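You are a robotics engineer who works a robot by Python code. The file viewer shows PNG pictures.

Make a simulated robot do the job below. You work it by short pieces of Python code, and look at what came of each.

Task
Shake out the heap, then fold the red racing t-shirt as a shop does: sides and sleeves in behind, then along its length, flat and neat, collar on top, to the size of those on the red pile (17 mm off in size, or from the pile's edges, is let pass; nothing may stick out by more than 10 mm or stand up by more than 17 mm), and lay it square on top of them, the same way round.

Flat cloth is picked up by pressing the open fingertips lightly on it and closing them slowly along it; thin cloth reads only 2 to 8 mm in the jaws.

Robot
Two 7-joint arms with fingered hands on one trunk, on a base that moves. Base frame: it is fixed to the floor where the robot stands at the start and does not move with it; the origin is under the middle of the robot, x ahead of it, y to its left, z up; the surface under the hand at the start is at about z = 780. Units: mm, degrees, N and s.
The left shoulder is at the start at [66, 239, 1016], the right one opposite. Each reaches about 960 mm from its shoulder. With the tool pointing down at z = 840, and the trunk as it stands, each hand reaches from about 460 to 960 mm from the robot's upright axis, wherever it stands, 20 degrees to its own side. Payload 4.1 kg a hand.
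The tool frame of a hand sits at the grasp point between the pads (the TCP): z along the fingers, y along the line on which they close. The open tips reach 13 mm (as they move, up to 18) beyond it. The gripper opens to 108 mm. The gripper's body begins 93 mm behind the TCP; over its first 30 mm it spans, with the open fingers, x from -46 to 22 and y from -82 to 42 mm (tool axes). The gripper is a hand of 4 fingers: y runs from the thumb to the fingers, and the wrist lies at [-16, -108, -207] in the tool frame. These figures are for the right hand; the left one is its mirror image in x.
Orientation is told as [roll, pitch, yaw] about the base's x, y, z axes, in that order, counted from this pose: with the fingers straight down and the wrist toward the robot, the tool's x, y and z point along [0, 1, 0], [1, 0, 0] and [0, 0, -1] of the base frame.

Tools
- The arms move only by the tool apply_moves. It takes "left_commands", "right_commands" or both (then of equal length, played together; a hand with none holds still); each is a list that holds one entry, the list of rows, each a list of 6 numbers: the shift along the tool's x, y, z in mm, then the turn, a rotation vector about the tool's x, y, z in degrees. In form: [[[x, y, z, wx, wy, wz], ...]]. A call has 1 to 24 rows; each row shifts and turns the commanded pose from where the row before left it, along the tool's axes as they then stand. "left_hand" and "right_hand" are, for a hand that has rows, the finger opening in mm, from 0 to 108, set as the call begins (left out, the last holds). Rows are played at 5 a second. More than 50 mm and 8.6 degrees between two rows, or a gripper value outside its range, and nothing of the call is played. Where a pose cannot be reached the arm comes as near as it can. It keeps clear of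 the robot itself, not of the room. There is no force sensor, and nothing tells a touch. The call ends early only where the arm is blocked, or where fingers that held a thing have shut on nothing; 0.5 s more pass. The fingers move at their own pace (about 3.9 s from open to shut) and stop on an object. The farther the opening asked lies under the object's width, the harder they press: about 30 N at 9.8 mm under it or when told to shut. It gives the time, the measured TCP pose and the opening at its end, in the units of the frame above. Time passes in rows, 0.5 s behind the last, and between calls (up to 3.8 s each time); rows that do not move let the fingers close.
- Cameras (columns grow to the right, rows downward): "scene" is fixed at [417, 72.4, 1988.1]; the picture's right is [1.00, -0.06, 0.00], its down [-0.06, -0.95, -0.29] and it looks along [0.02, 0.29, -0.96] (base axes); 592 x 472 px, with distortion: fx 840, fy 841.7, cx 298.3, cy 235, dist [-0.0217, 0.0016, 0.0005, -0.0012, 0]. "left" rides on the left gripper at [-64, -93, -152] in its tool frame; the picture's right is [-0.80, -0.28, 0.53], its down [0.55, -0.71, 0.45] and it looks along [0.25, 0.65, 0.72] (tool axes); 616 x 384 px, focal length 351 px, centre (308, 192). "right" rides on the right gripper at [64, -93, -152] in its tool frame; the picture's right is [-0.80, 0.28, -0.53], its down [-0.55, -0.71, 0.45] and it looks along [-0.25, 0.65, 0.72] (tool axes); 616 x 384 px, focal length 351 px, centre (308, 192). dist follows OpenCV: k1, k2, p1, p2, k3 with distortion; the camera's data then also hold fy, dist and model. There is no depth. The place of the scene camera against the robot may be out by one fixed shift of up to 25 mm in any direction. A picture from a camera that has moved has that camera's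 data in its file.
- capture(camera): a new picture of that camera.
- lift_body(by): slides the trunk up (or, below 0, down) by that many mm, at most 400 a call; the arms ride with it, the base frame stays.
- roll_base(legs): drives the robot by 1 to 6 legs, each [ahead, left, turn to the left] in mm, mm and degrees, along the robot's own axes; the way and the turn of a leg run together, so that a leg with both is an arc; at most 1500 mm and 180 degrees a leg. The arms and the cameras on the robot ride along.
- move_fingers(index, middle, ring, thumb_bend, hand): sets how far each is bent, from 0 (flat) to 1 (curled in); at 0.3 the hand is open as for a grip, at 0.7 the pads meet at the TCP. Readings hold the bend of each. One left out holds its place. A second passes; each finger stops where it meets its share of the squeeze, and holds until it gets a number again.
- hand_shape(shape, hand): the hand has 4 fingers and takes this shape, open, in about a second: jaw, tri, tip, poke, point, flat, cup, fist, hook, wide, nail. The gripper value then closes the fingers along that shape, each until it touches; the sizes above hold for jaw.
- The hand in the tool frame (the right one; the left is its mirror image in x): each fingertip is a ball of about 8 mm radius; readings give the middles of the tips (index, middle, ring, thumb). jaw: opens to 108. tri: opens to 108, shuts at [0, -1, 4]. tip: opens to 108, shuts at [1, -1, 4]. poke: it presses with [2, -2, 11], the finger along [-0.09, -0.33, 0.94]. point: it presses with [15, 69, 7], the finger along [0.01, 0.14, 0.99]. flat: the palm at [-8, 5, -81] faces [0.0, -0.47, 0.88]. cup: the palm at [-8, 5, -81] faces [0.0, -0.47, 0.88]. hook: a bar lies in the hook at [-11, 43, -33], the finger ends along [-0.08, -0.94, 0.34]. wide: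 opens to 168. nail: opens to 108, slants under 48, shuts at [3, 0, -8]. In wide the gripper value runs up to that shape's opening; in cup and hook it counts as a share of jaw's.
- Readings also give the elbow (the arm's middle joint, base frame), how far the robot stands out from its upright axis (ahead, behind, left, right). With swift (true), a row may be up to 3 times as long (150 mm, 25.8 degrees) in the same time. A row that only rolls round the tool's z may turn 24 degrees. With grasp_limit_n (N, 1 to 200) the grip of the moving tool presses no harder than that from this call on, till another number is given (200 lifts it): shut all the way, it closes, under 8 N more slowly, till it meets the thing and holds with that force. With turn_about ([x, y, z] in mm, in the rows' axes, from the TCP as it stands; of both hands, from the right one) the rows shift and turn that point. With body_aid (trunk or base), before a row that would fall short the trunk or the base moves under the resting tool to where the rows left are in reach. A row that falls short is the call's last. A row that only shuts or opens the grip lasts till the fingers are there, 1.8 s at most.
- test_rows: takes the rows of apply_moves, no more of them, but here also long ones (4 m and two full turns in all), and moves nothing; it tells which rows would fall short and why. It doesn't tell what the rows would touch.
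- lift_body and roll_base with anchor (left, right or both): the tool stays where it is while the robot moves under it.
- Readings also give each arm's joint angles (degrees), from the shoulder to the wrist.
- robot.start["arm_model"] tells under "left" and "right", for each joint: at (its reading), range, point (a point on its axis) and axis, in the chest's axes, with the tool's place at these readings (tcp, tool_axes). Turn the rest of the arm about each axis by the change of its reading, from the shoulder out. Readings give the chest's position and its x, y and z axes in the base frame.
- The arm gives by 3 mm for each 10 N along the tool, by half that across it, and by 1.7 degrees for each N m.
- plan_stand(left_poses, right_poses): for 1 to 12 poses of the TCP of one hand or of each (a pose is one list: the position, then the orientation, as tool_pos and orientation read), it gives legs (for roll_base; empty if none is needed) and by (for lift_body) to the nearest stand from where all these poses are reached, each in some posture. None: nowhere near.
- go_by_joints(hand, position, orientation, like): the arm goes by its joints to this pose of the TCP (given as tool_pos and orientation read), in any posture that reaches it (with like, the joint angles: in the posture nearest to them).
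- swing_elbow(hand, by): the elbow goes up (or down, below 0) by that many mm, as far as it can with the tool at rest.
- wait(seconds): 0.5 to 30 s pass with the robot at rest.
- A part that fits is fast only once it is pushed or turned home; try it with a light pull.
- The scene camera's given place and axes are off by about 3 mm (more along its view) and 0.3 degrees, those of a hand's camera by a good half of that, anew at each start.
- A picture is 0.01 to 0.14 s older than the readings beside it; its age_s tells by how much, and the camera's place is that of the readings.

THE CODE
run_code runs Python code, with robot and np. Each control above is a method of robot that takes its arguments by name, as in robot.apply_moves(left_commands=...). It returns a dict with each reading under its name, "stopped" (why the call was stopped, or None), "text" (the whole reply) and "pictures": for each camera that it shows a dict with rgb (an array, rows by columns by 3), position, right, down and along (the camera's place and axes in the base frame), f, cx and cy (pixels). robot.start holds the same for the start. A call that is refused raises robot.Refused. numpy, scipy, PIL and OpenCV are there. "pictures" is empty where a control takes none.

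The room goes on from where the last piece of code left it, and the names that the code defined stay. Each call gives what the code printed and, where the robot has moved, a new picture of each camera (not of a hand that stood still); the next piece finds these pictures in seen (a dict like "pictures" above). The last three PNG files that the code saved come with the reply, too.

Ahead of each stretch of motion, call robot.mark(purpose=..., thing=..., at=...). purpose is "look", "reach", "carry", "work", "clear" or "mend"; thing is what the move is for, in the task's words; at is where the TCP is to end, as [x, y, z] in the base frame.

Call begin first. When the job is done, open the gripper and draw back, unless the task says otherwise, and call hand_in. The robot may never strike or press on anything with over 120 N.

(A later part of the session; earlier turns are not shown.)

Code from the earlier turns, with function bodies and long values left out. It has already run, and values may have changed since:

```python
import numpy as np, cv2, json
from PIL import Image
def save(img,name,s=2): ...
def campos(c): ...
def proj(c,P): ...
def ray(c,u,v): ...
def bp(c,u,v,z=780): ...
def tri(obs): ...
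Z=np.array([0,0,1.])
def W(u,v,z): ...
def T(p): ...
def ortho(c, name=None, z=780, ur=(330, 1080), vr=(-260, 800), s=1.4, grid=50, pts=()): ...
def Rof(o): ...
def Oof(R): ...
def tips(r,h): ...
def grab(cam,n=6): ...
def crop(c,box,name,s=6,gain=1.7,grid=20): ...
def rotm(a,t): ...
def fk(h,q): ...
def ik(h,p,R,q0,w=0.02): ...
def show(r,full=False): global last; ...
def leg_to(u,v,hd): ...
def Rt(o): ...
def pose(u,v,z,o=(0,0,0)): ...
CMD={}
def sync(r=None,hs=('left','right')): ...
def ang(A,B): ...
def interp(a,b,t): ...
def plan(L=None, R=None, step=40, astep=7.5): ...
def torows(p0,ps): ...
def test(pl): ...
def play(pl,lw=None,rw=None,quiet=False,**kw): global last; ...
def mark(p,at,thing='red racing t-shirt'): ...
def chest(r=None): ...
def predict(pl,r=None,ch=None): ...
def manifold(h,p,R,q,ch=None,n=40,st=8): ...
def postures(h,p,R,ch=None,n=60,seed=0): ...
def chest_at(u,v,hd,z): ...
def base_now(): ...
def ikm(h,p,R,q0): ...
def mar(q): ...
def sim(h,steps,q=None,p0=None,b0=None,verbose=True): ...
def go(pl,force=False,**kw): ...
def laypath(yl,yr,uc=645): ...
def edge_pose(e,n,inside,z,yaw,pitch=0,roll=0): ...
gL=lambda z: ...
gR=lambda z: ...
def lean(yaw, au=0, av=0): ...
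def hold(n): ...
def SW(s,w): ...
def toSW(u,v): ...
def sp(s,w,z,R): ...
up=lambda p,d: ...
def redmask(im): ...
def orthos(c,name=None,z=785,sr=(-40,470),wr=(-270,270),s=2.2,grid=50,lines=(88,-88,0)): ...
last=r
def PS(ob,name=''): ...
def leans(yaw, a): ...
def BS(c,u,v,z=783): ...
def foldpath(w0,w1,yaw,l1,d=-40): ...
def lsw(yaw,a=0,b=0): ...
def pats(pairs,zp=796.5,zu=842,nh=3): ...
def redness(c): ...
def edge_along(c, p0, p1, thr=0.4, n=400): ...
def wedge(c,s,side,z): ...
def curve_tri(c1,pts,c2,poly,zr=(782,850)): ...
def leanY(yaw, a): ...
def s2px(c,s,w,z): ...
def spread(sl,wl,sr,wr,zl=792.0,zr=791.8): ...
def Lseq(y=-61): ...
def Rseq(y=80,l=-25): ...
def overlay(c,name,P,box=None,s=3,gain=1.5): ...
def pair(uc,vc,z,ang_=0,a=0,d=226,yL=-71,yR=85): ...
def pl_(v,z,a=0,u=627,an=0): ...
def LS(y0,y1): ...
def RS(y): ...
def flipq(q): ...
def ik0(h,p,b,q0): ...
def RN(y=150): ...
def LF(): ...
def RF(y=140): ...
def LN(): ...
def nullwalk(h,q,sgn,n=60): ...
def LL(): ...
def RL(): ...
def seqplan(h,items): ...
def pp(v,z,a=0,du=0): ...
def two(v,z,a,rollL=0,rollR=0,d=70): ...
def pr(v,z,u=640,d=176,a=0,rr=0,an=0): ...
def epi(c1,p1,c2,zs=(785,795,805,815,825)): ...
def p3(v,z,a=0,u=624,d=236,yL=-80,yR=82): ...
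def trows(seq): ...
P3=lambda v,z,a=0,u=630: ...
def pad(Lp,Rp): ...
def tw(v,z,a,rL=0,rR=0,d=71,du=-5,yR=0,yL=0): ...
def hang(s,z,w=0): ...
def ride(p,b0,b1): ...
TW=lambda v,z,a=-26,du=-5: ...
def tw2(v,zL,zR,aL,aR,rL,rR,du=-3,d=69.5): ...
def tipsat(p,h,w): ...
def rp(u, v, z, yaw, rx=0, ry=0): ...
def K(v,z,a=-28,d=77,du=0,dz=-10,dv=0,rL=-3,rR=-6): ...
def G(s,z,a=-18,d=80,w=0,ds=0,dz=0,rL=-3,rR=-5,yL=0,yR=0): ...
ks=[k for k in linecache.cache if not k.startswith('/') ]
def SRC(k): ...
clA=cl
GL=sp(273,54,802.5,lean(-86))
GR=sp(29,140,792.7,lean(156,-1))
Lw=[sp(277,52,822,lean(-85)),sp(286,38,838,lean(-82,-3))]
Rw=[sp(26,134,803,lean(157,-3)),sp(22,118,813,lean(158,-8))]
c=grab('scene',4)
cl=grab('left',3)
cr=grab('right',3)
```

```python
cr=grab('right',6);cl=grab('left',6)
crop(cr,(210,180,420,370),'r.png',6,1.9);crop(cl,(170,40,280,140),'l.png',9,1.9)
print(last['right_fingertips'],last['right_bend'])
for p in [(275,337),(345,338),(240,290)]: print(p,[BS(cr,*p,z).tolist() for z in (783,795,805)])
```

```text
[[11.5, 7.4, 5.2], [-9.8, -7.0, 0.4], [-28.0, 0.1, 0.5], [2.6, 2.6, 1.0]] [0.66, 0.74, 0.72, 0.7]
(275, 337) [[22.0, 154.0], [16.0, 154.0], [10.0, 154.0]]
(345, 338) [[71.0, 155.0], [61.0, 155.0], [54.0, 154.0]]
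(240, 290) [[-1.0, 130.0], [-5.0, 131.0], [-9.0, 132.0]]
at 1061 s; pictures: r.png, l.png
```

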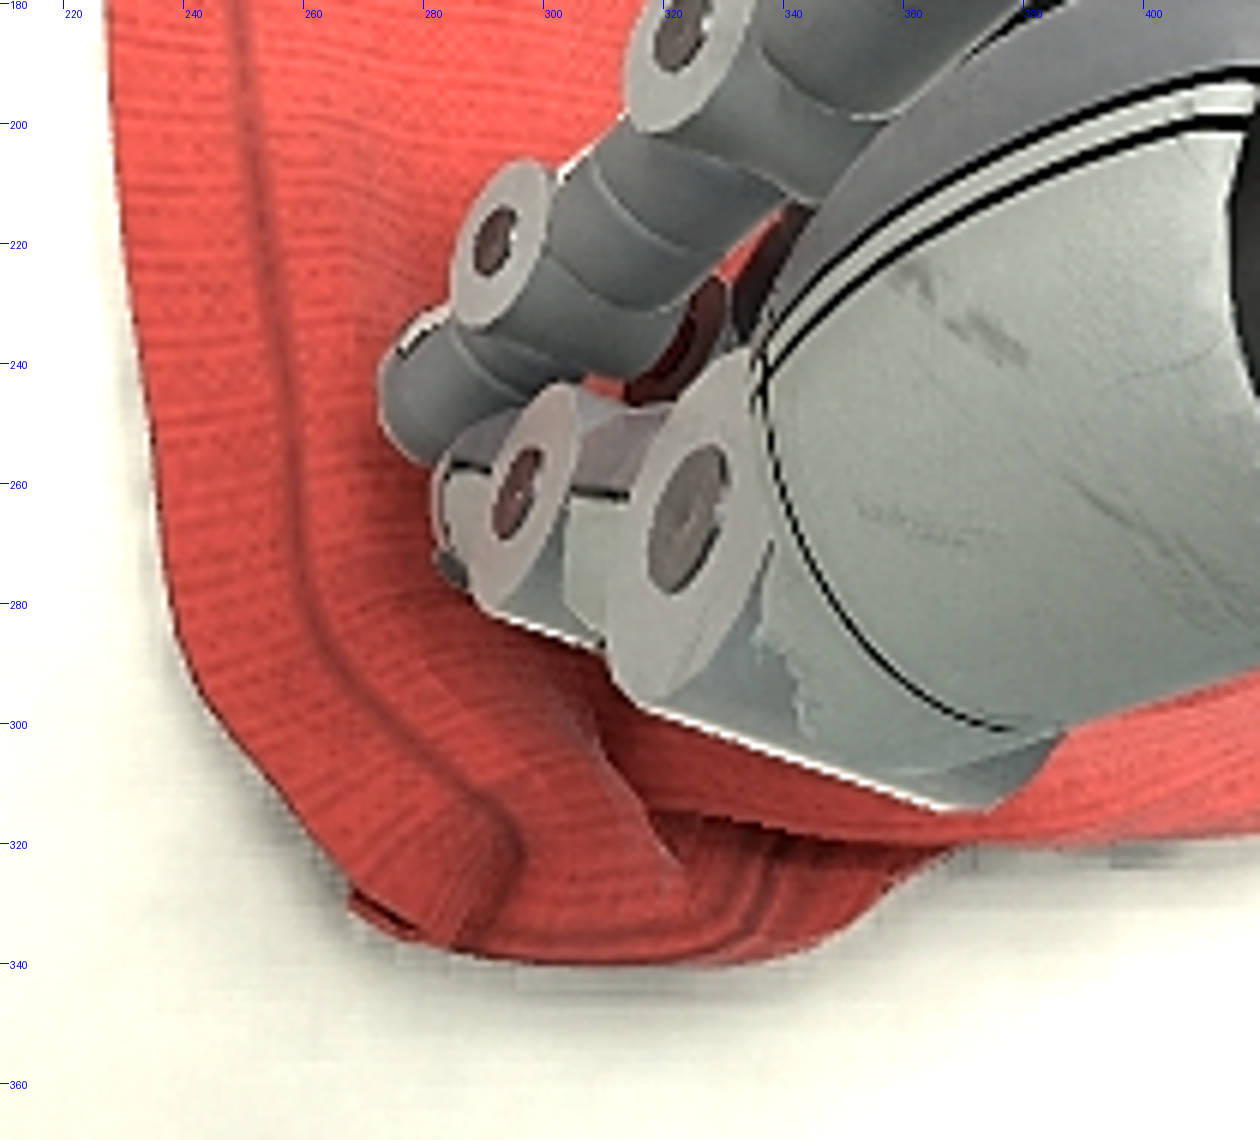

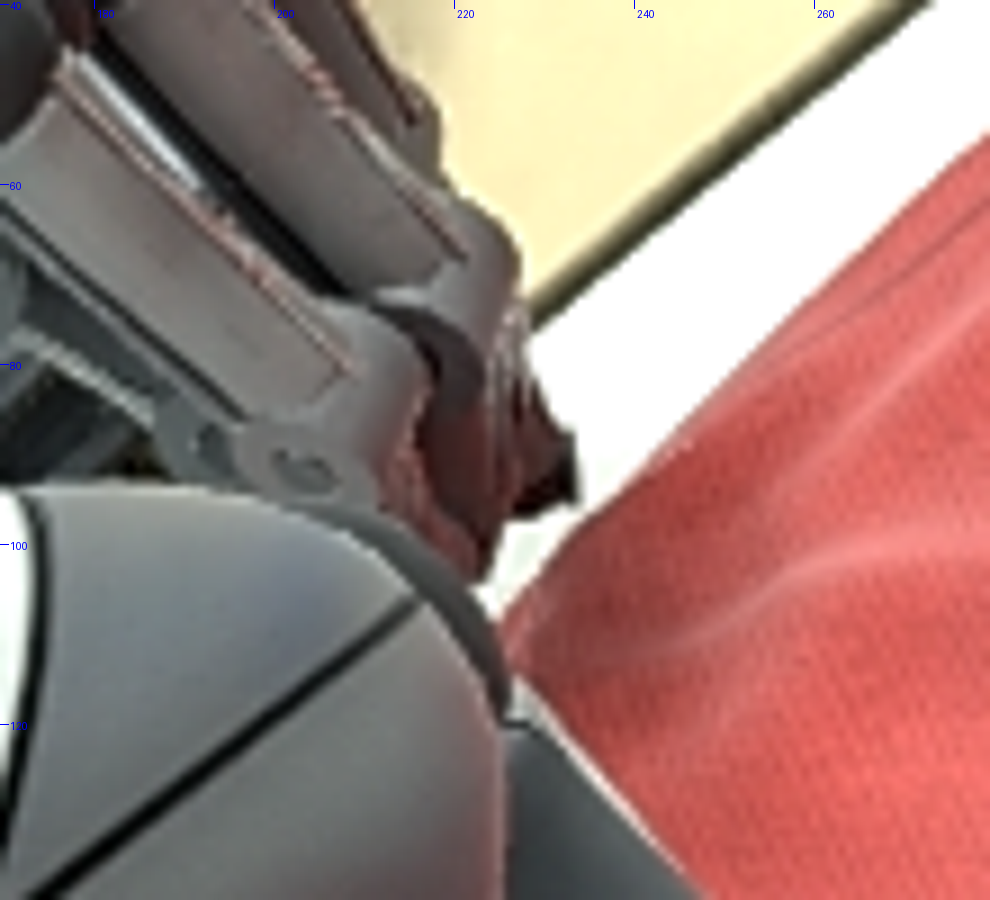

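```python
GR=sp(37,146,792.2,lean(158,2))
print([toSW(*x[:2]).round(0).tolist()+[x[2]] for x in tipsat(GR,'right',32)])
mark('mend',GR)
go({'right':seqplan('right',[(sp(30,134,822,lean(158,-3)),12),(up(GR,24),7),(up(GR,10),7),(GR,5)])},rw=32,quiet=True)
G2=sp(35,137,792.2,lean(158,2))
play({'right':seqplan('right',[(G2,1.8),(None,3)])},rw=0,quiet=True)
r=go(plan(R=[sp(32,134,802,lean(158,-1)),sp(26,122,812,lean(158,-6))],step=8))
cr=grab('right',4);cl=grab('left',4)
crop(cr,(210,180,420,370),'r.png',5,1.9);crop(cl,(170,40,280,140),'l.png',8,1.9);print(last['right_fingertips'])
```

```text
[[39.0, 120.0, np.float64(789.0)], [56.0, 128.0, np.float64(789.0)], [73.0, 136.0, np.float64(793.0)], [28.0, 169.0, np.float64(789.0)]]
NOT PLAYED: right hand would fall short: row 9 (row 9: joint 3 at its end (1 is at the shoulder); short by 6.0 mm and 0.0 degrees; another posture of the arm reaches the last pose; with body_aid the robot looks for a place from which the rows are in reach)
right fingertips at the last pose, as now bent (base frame): [[756.0, 207.0, 786.0], [765.0, 228.0, 791.0], [759.0, 246.0, 791.0], [765.0, 216.0, 791.0]]
Traceback (most recent call last):
  File "code365", line 4, in <module>
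    go({'right':seqplan('right',[(sp(30,134,822,lean(158,-3)),12),(up(GR,24),7),(up(GR,10),7),(GR,5)])},rw=32,quiet=True)
    ~~^^^^^^^^^^^^^^^^^^^^^^^^^^^^^^^^^^^^^^^^^^^^^^^^^^^^^^^^^^^^^^^^^^^^^^^^^^^^^^^^^^^^^^^^^^^^^^^^^^^^^^^^^^^^^^^^^^^
  File "code23", line 6, in go
    print('NOT PLAYED:',t['text']);raise RuntimeError('short')
                                   ^^^^^^^^^^^^^^^^^^^^^^^^^^^
RuntimeError: short
at 1061 s; pictures: scene
```

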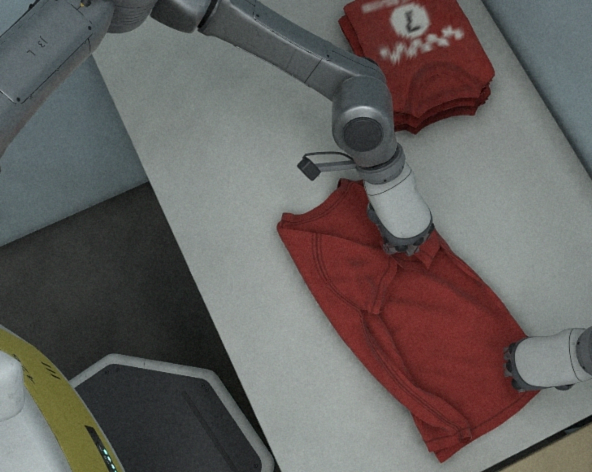

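```python
GR=sp(36,145,791.4,lean(155,-2))
print([toSW(*x[:2]).round(0).tolist()+[x[2]] for x in tipsat(GR,'right',32)])
sim('right',[(up(GR,24),None),(GR,None)])
mark('mend',GR)
go({'right':seqplan('right',[(sp(30,134,822,lean(157,-5)),12),(up(GR,24),7),(up(GR,10),7),(GR,5)])},rw=32,quiet=True)
G2=sp(33,136,791.4,lean(155,-1))
play({'right':seqplan('right',[(G2,1.9),(None,3)])},rw=0,quiet=True)
r=go(plan(R=[sp(31,133,802,lean(157,-2)),sp(26,122,812,lean(158,-6))],step=8))
cr=grab('right',4);cl=grab('left',4)
crop(cr,(210,180,420,370),'r.png',5,1.9);crop(cl,(170,40,280,140),'l.png',8,1.9);print(last['right_fingertips'])
```

```text
[[39.0, 120.0, np.float64(787.0)], [56.0, 129.0, np.float64(787.0)], [72.0, 137.0, np.float64(791.0)], [25.0, 168.0, np.float64(789.0)]]
  r [788. -84. 815.] q [  71.   33. -105.   28.  -40.   90.   33.] el [ 593. -222. 1146.] vmax -222 marg 25 err 0.0
  r [788. -84. 791.] q [  68.   30. -106.   21.  -39.   91.   30.] el [ 587. -204. 1123.] vmax -204 marg 19 err 0.0
t=1067.2 stopped=None
 left: uvz=[668.9 159.2 837.2] rpy_t=[  2.8  -0.4 -82.1] w=0.0 q=[68.4, 41.4, -89.1, 80.3, -64.2, 37.2, 118.6] el=[ 447.  502. 1159.]
 right: uvz=[766.4 -96.6 811.9] rpy_t=[ -2.2   5.7 158. ] w=0.0 q=[73.0, 42.8, -105.3, 49.8, -44.2, 78.1, 37.8] el=[ 593. -282. 1182.]
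 base uv=[96. 39.] hd=10.4 chest z=1234.7
 err {'right': [0.9, -1.0, -0.1]}
[[10.0, 3.9, 5.5], [-8.0, 4.7, 4.9], [-27.9, -0.6, 1.4], [0.6, -6.4, 4.4]]
at 1068 s; pictures: scene, right, r.png, l.png
```

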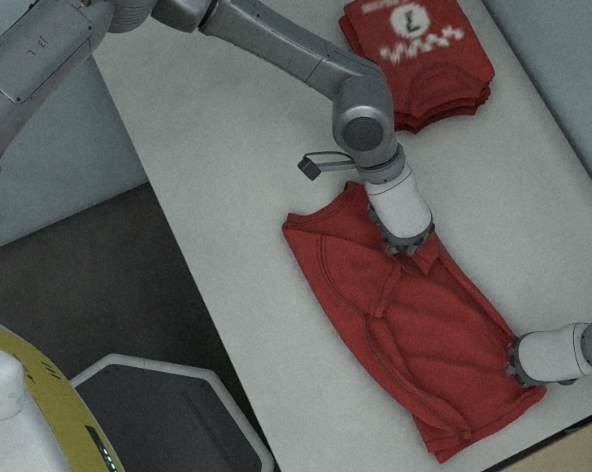

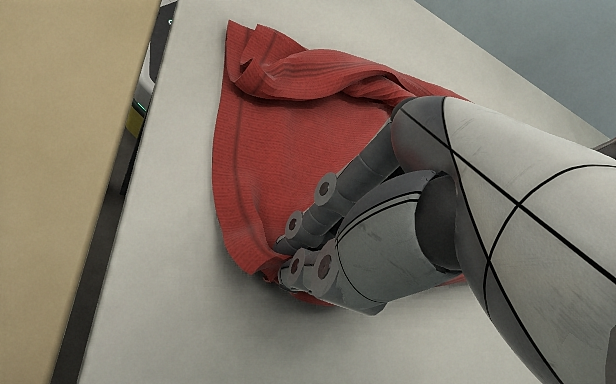

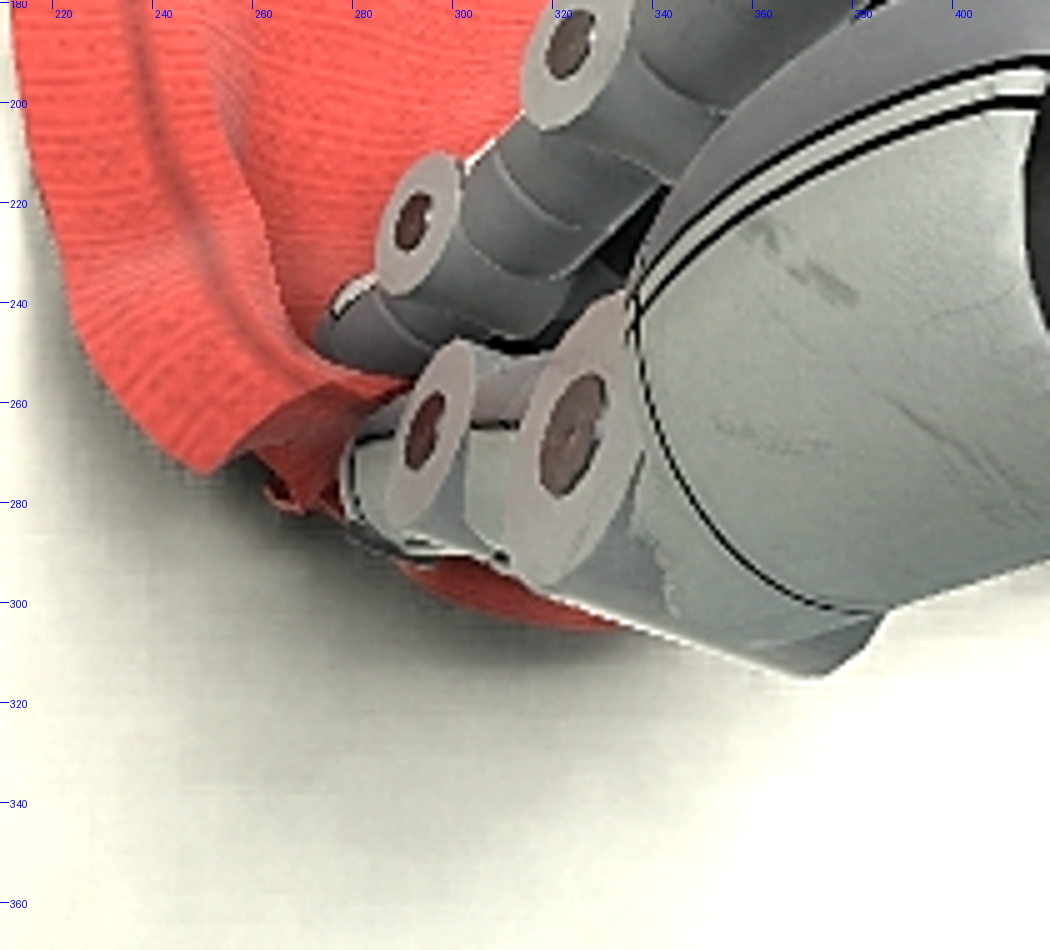

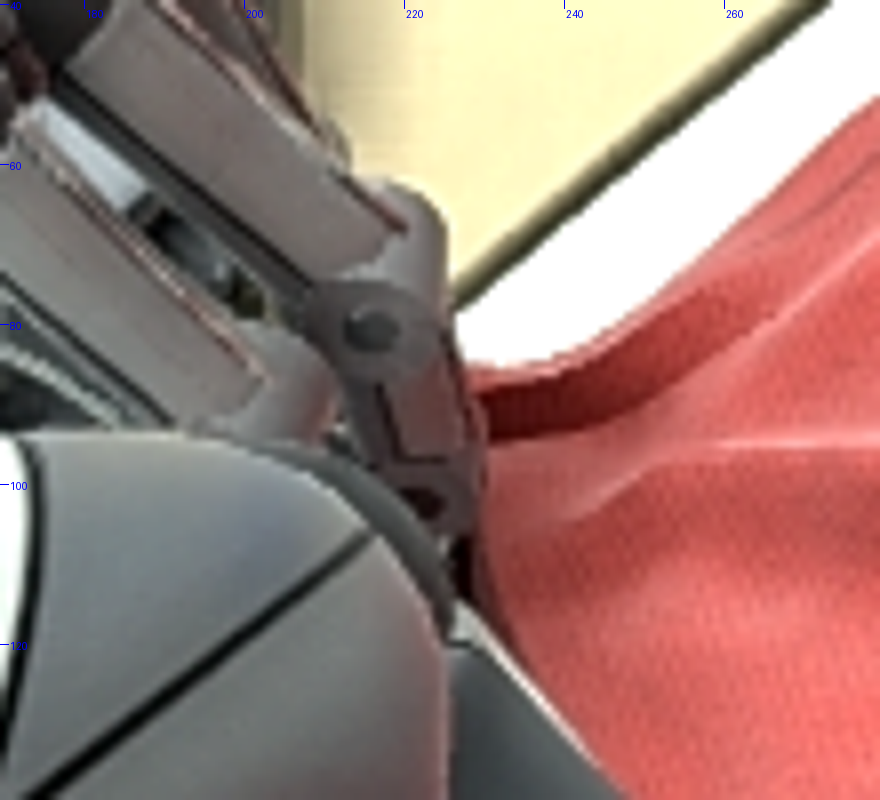

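```python
c=grab('scene');print(orthos(c,'o.png'))
cl=grab('left',3);cr=grab('right',3)
Image.fromarray(np.vstack([cl['rgb'],cr['rgb']])).resize((924,1152)).save('h.png')
Image.fromarray(c['rgb']).resize((1184,944)).save('s.png')
show(last)
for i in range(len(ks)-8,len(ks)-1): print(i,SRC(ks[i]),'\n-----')
```

```text
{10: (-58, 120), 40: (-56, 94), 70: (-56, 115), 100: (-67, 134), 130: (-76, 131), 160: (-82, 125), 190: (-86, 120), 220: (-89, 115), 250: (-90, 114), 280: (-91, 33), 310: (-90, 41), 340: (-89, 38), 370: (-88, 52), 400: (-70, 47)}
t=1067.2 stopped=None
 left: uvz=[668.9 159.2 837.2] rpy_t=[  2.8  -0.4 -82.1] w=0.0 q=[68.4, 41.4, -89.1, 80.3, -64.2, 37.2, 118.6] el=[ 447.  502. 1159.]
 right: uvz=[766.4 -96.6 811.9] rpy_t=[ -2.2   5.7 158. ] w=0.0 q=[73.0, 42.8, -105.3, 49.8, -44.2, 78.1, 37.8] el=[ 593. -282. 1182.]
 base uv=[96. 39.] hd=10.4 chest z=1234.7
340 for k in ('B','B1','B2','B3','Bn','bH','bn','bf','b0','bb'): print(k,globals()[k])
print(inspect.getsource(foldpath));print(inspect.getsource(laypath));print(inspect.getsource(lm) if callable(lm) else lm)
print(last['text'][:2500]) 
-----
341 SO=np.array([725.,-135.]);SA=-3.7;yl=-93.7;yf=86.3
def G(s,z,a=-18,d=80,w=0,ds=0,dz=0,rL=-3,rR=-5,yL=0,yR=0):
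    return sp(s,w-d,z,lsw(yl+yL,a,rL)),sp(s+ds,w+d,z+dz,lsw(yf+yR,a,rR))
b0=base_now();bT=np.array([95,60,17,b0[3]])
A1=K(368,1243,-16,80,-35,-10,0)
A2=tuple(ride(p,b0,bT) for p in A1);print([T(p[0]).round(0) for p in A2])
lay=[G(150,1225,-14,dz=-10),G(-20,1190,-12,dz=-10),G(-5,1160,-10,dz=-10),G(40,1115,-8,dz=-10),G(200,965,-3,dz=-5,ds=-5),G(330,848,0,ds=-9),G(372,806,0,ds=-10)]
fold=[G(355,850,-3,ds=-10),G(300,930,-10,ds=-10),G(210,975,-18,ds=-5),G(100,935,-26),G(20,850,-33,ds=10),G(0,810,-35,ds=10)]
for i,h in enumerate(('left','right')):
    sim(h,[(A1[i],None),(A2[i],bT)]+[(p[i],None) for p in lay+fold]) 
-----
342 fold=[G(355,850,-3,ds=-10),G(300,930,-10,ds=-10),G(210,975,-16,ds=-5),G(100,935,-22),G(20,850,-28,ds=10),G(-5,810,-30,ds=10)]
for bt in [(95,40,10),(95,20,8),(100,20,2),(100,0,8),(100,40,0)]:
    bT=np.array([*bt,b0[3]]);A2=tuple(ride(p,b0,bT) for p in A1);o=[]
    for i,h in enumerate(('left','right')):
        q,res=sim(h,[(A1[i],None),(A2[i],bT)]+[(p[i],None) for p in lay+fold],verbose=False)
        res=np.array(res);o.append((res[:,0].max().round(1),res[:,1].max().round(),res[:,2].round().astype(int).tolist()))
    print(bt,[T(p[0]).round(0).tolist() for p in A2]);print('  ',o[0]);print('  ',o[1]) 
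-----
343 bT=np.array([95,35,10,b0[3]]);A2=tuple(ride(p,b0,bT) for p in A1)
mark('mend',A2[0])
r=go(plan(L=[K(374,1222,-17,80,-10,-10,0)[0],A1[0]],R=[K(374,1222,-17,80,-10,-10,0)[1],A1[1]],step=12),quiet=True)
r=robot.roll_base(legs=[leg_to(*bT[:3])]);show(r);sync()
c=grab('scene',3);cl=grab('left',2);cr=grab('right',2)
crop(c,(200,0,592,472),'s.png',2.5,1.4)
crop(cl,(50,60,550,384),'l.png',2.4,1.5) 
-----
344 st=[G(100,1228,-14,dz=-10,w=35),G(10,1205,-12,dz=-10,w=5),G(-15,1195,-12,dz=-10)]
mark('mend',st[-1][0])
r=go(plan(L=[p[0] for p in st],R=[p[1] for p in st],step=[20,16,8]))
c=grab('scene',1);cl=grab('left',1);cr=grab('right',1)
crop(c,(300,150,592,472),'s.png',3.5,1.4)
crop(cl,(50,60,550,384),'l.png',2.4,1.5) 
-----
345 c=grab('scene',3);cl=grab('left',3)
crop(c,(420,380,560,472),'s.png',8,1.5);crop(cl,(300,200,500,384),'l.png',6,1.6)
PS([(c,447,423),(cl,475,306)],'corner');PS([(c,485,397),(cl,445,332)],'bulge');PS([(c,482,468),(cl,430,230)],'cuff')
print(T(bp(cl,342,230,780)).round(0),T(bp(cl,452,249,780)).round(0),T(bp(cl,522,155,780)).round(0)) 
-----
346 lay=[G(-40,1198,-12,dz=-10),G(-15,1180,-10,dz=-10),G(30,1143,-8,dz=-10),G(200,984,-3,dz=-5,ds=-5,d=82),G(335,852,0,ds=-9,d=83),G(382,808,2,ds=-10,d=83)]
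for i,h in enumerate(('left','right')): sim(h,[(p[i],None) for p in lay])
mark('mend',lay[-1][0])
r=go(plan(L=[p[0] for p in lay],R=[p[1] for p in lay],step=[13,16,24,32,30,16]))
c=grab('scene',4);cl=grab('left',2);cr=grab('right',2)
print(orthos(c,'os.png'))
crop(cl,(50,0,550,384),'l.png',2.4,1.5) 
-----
at 1068 s; pictures: o.png, h.png, s.png
```

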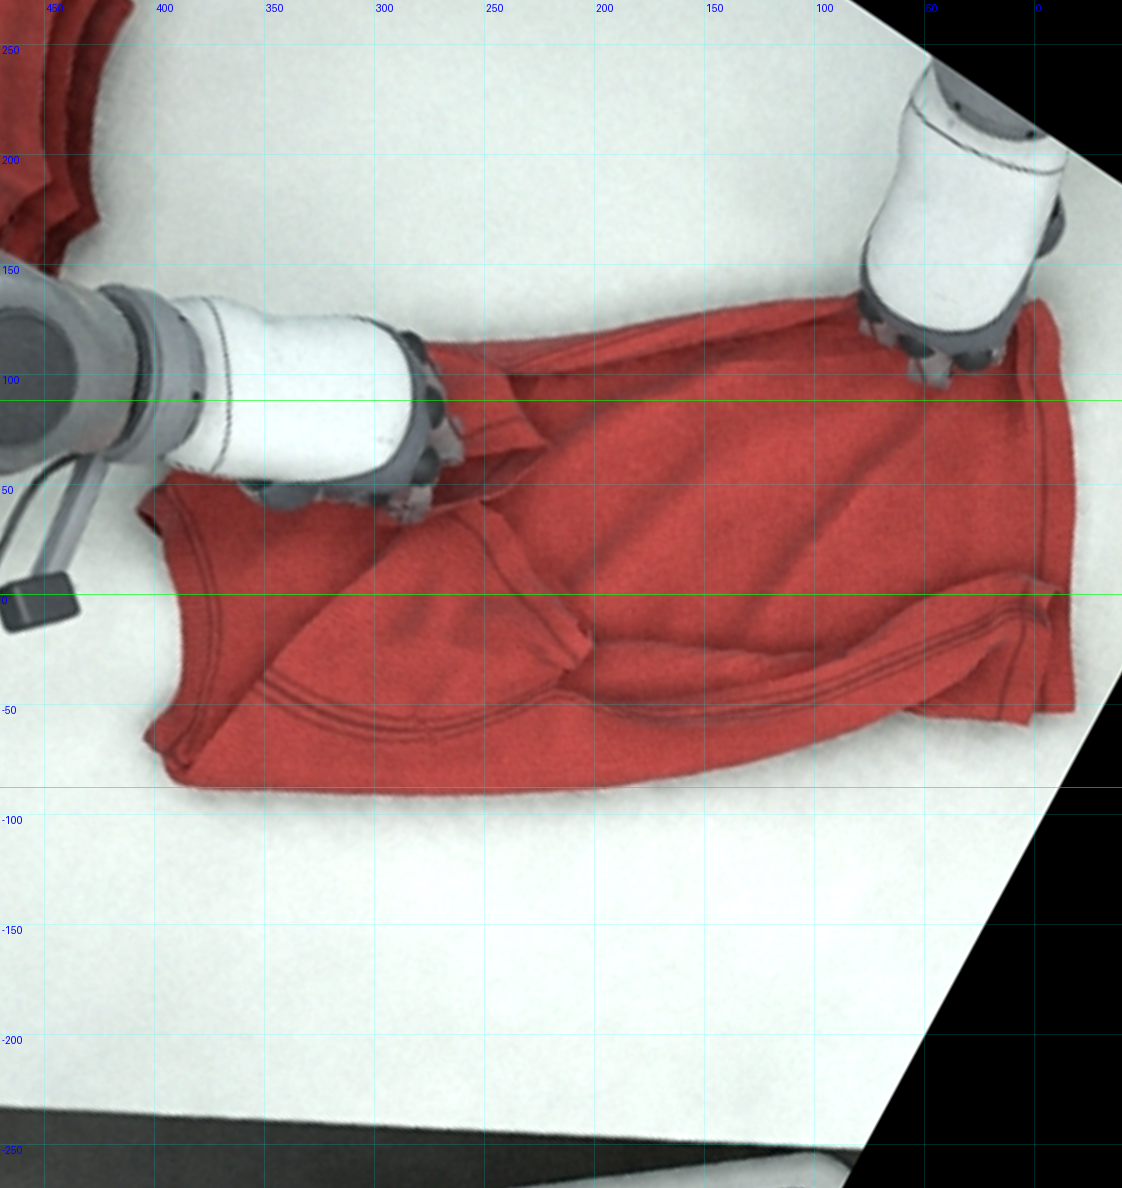

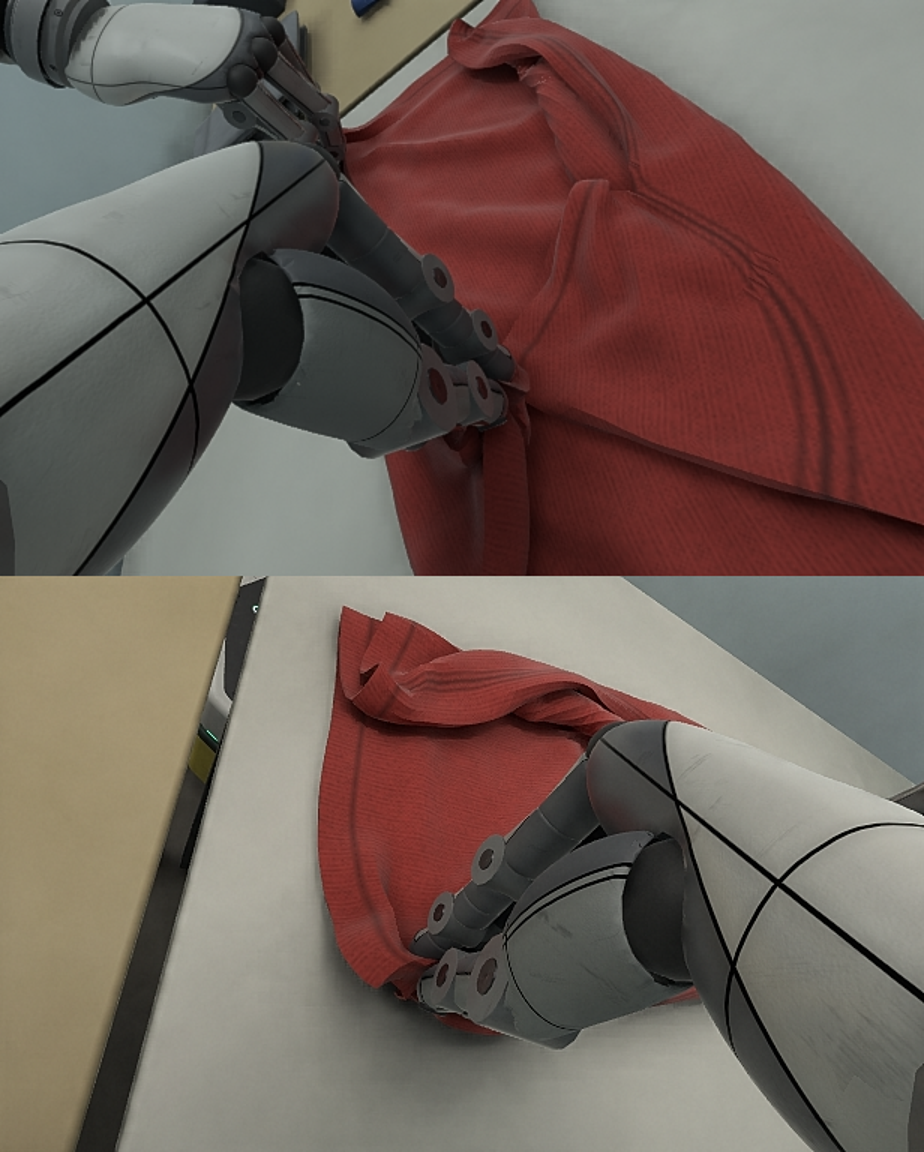

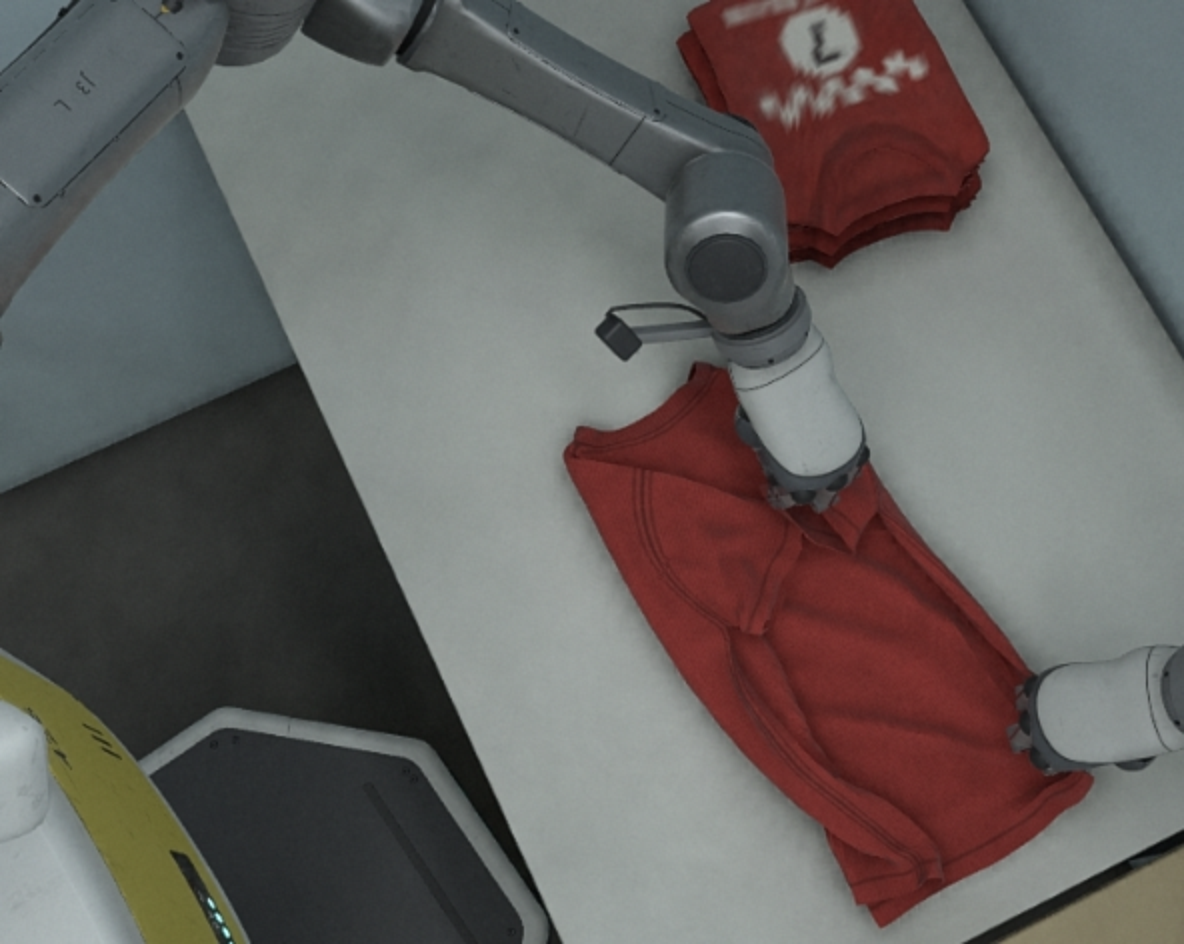

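```python
L1=sp(303,10,845,lean(-82,-8));R1=sp(22,98,820,lean(158,-12))
L2=sp(314,-7,838,lean(-82,-12));R2=sp(18,78,817,lean(158,-16))
mark('work',L2)
r=go(plan(L=[L1,L2],R=[R1,R2],step=8))
c=grab('scene');print(orthos(c,'o.png'))
cl=grab('left',2);cr=grab('right',2)
Image.fromarray(np.vstack([cl['rgb'],cr['rgb']])).resize((924,1152)).save('h.png')
```

```text
t=1070.3 stopped=None
 left: uvz=[622.6 185.2 837. ] rpy_t=[ 11.8  -1.9 -82.2] w=0.0 q=[68.3, 50.5, -93.5, 95.7, -76.9, 23.9, 126.4] el=[ 414.  549. 1182.]
 right: uvz=[ 722.4 -106.3  816.9] rpy_t=[ -6.   14.9 157.4] w=0.0 q=[74.7, 54.1, -105.7, 75.0, -54.3, 60.1, 48.3] el=[ 575. -344. 1222.]
 base uv=[96. 39.] hd=10.3 chest z=1234.8
 err {'left': [1.0, -0.0, -1.0], 'right': [0.4, -0.4, -0.1]}
{10: (-59, 46), 40: (-56, 43), 70: (-56, 119), 100: (-67, 114), 130: (-76, 106), 160: (-82, 94), 190: (-86, 90), 220: (-89, 87), 250: (-90, 82), 280: (-91, 83), 310: (-90, 82), 340: (-89, 88), 370: (-88, 90), 400: (-70, -59)}
at 1077 s; pictures: scene, right, left, o.png, h.png
```

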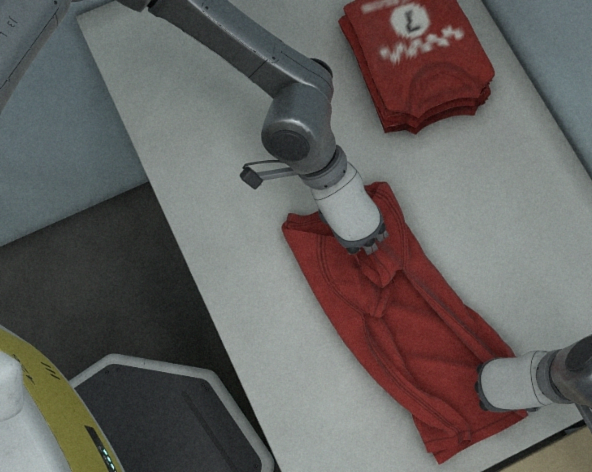

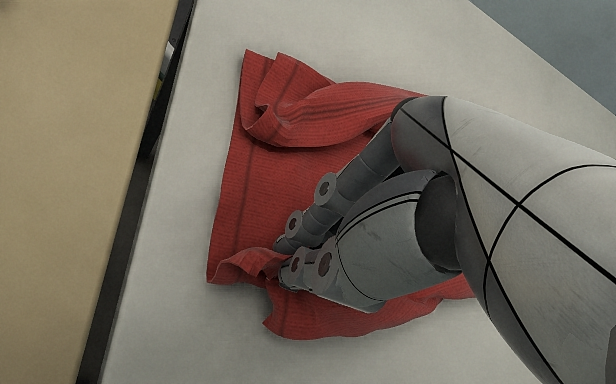

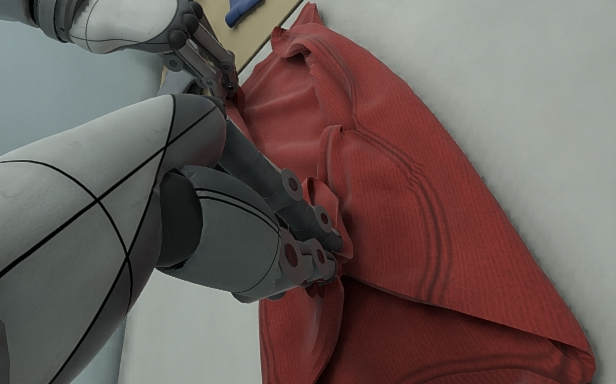

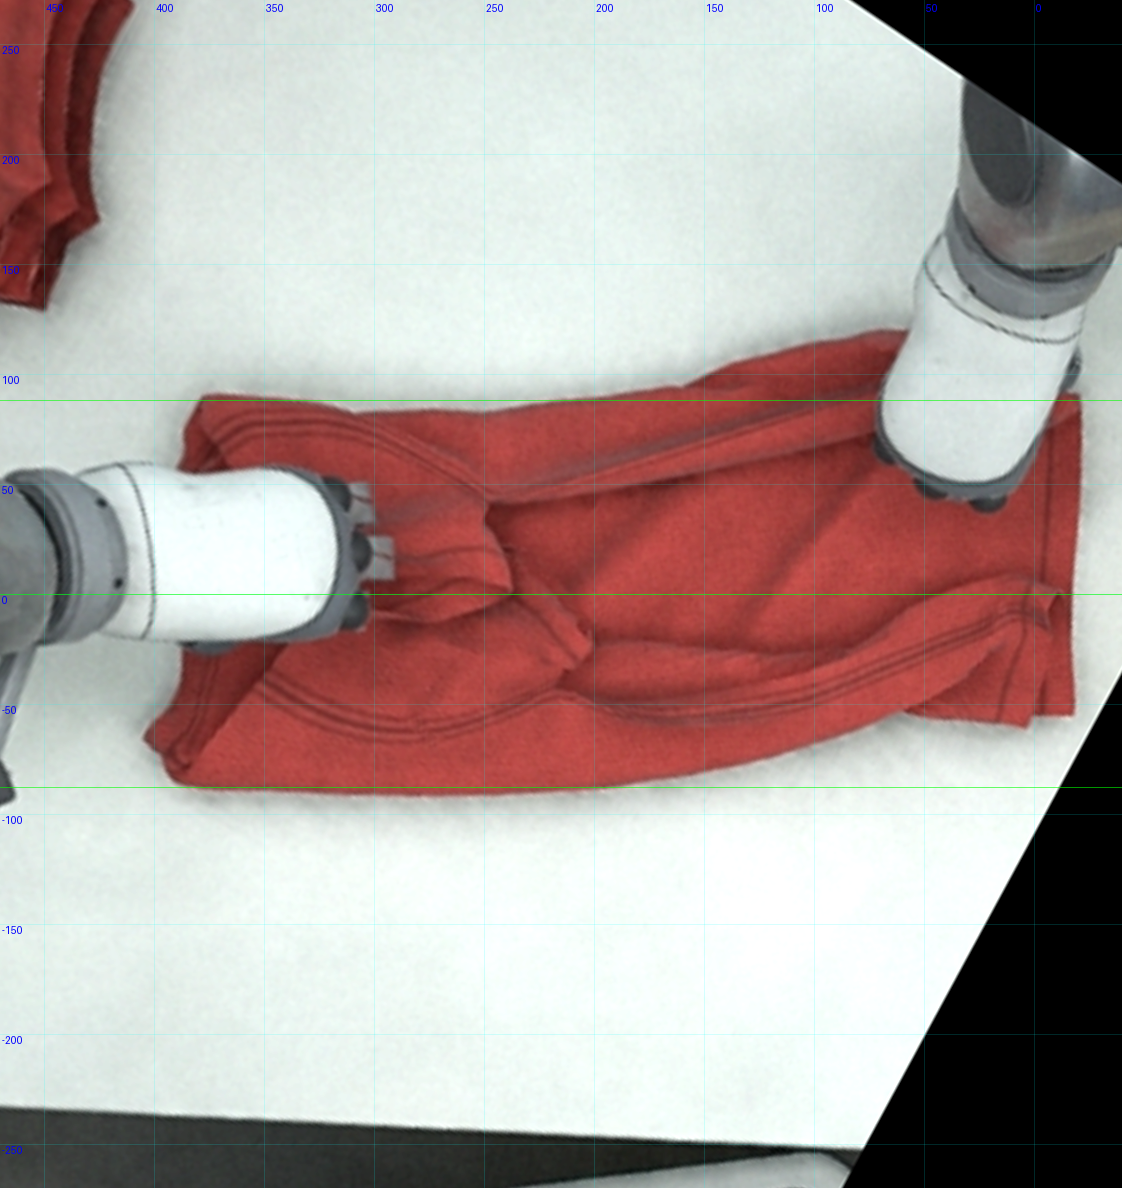

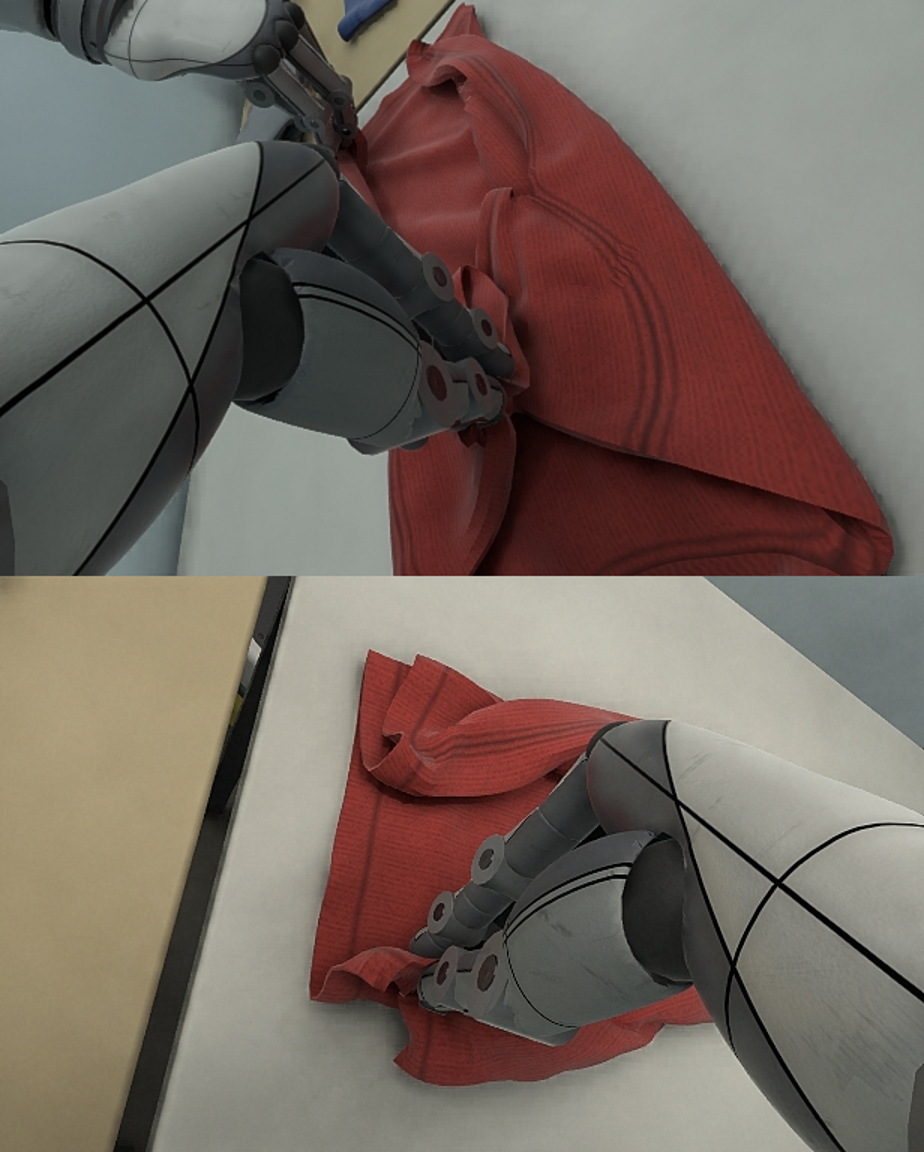

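```python
cr=grab('right',4)
crop(cr,(180,200,500,384),'r.png',4,1.5)
crop(c,(380,300,580,472),'s.png',6,1.6)
for px in [(207,283),(263,323),(275,336),(330,337),(400,325),(440,302),(245,49),(277,53)]: print(px,BS(cr,*px,783))
print(tipsat(CMD['right'],'right',0), [toSW(t[0],t[1]).round(0) for t in tipsat(CMD['right'],'right',0)])
```

```text
(207, 283) [-22.  91.]
(263, 323) [ 14. 111.]
(275, 336) [ 22. 118.]
(330, 337) [ 62. 119.]
(400, 325) [123. 111.]
(440, 302) [168.  93.]
(245, 49) [-18. -60.]
(277, 53) [  5. -67.]
[[ 713. -111.  810.]
 [ 720.  -94.  812.]
 [ 725.  -77.  818.]
 [ 730. -110.  816.]] [array([13., 69.]), array([30., 77.]), array([47., 83.]), array([14., 86.])]
at 1084 s; pictures: r.png, s.png
```

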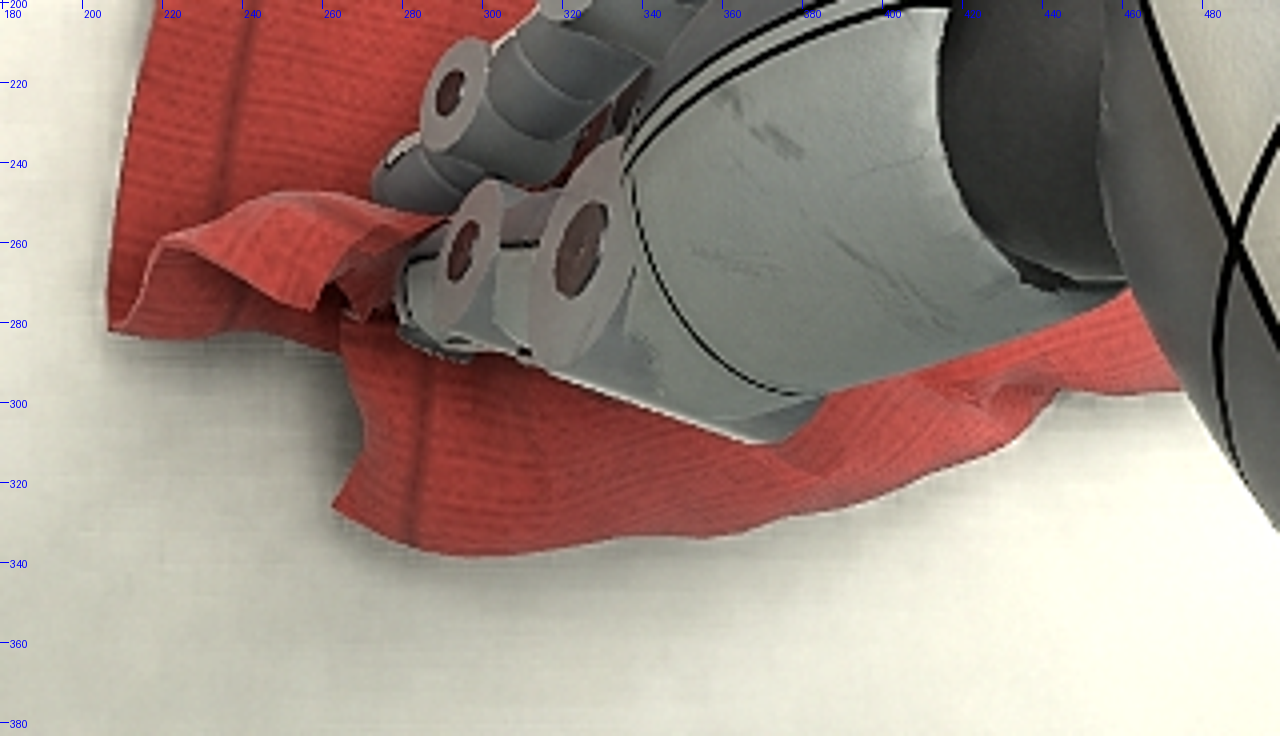

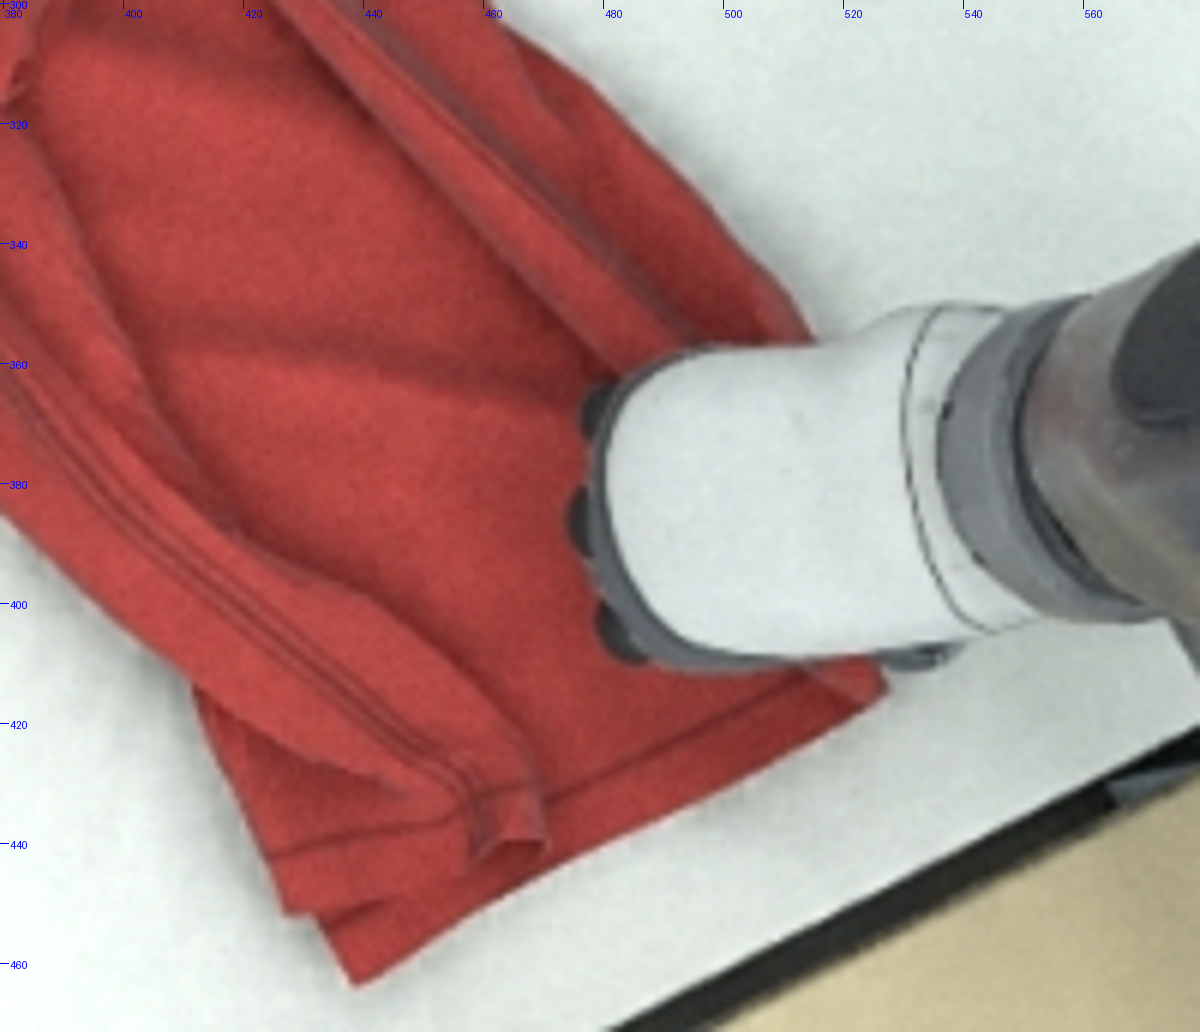

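```python
L3=sp(321,-17,828,lean(-82,-15));R3=sp(12,50,816,lean(158,-20))
mark('work',L3)
r=go(plan(L=[L3],R=[R3],step=6))
c=grab('scene');print(orthos(c,'o.png'))
cl=grab('left',2);cr=grab('right',2)
Image.fromarray(np.vstack([cl['rgb'],cr['rgb']])).resize((924,1152)).save('h.png')
```

```text
t=1086.3 stopped=None
 left: uvz=[612.6 191.9 826.8] rpy_t=[ 14.8  -2.  -82.5] w=0.0 q=[68.2, 51.8, -95.7, 98.1, -82.5, 19.6, 129.4] el=[ 407.  555. 1184.]
 right: uvz=[ 695.1 -113.2  815.2] rpy_t=[ -7.9  18.4 156.9] w=0.0 q=[75.1, 58.3, -106.9, 84.8, -60.0, 52.7, 53.5] el=[ 563. -368. 1234.]
 base uv=[96. 39.] hd=10.3 chest z=1234.7
 err {'left': [1.4, 0.2, -1.2], 'right': [0.8, 0.2, -0.8]}
{10: (-64, 1), 40: (-59, 6), 70: (-58, 102), 100: (-68, 98), 130: (-77, 93), 160: (-82, 85), 190: (-87, 81), 220: (-89, 79), 250: (-91, 76), 280: (-91, 75), 310: (-90, 76), 340: (-89, 82), 370: (-88, 87), 400: (-70, 46)}
at 1086 s; pictures: scene, right, left, o.png, h.png
```

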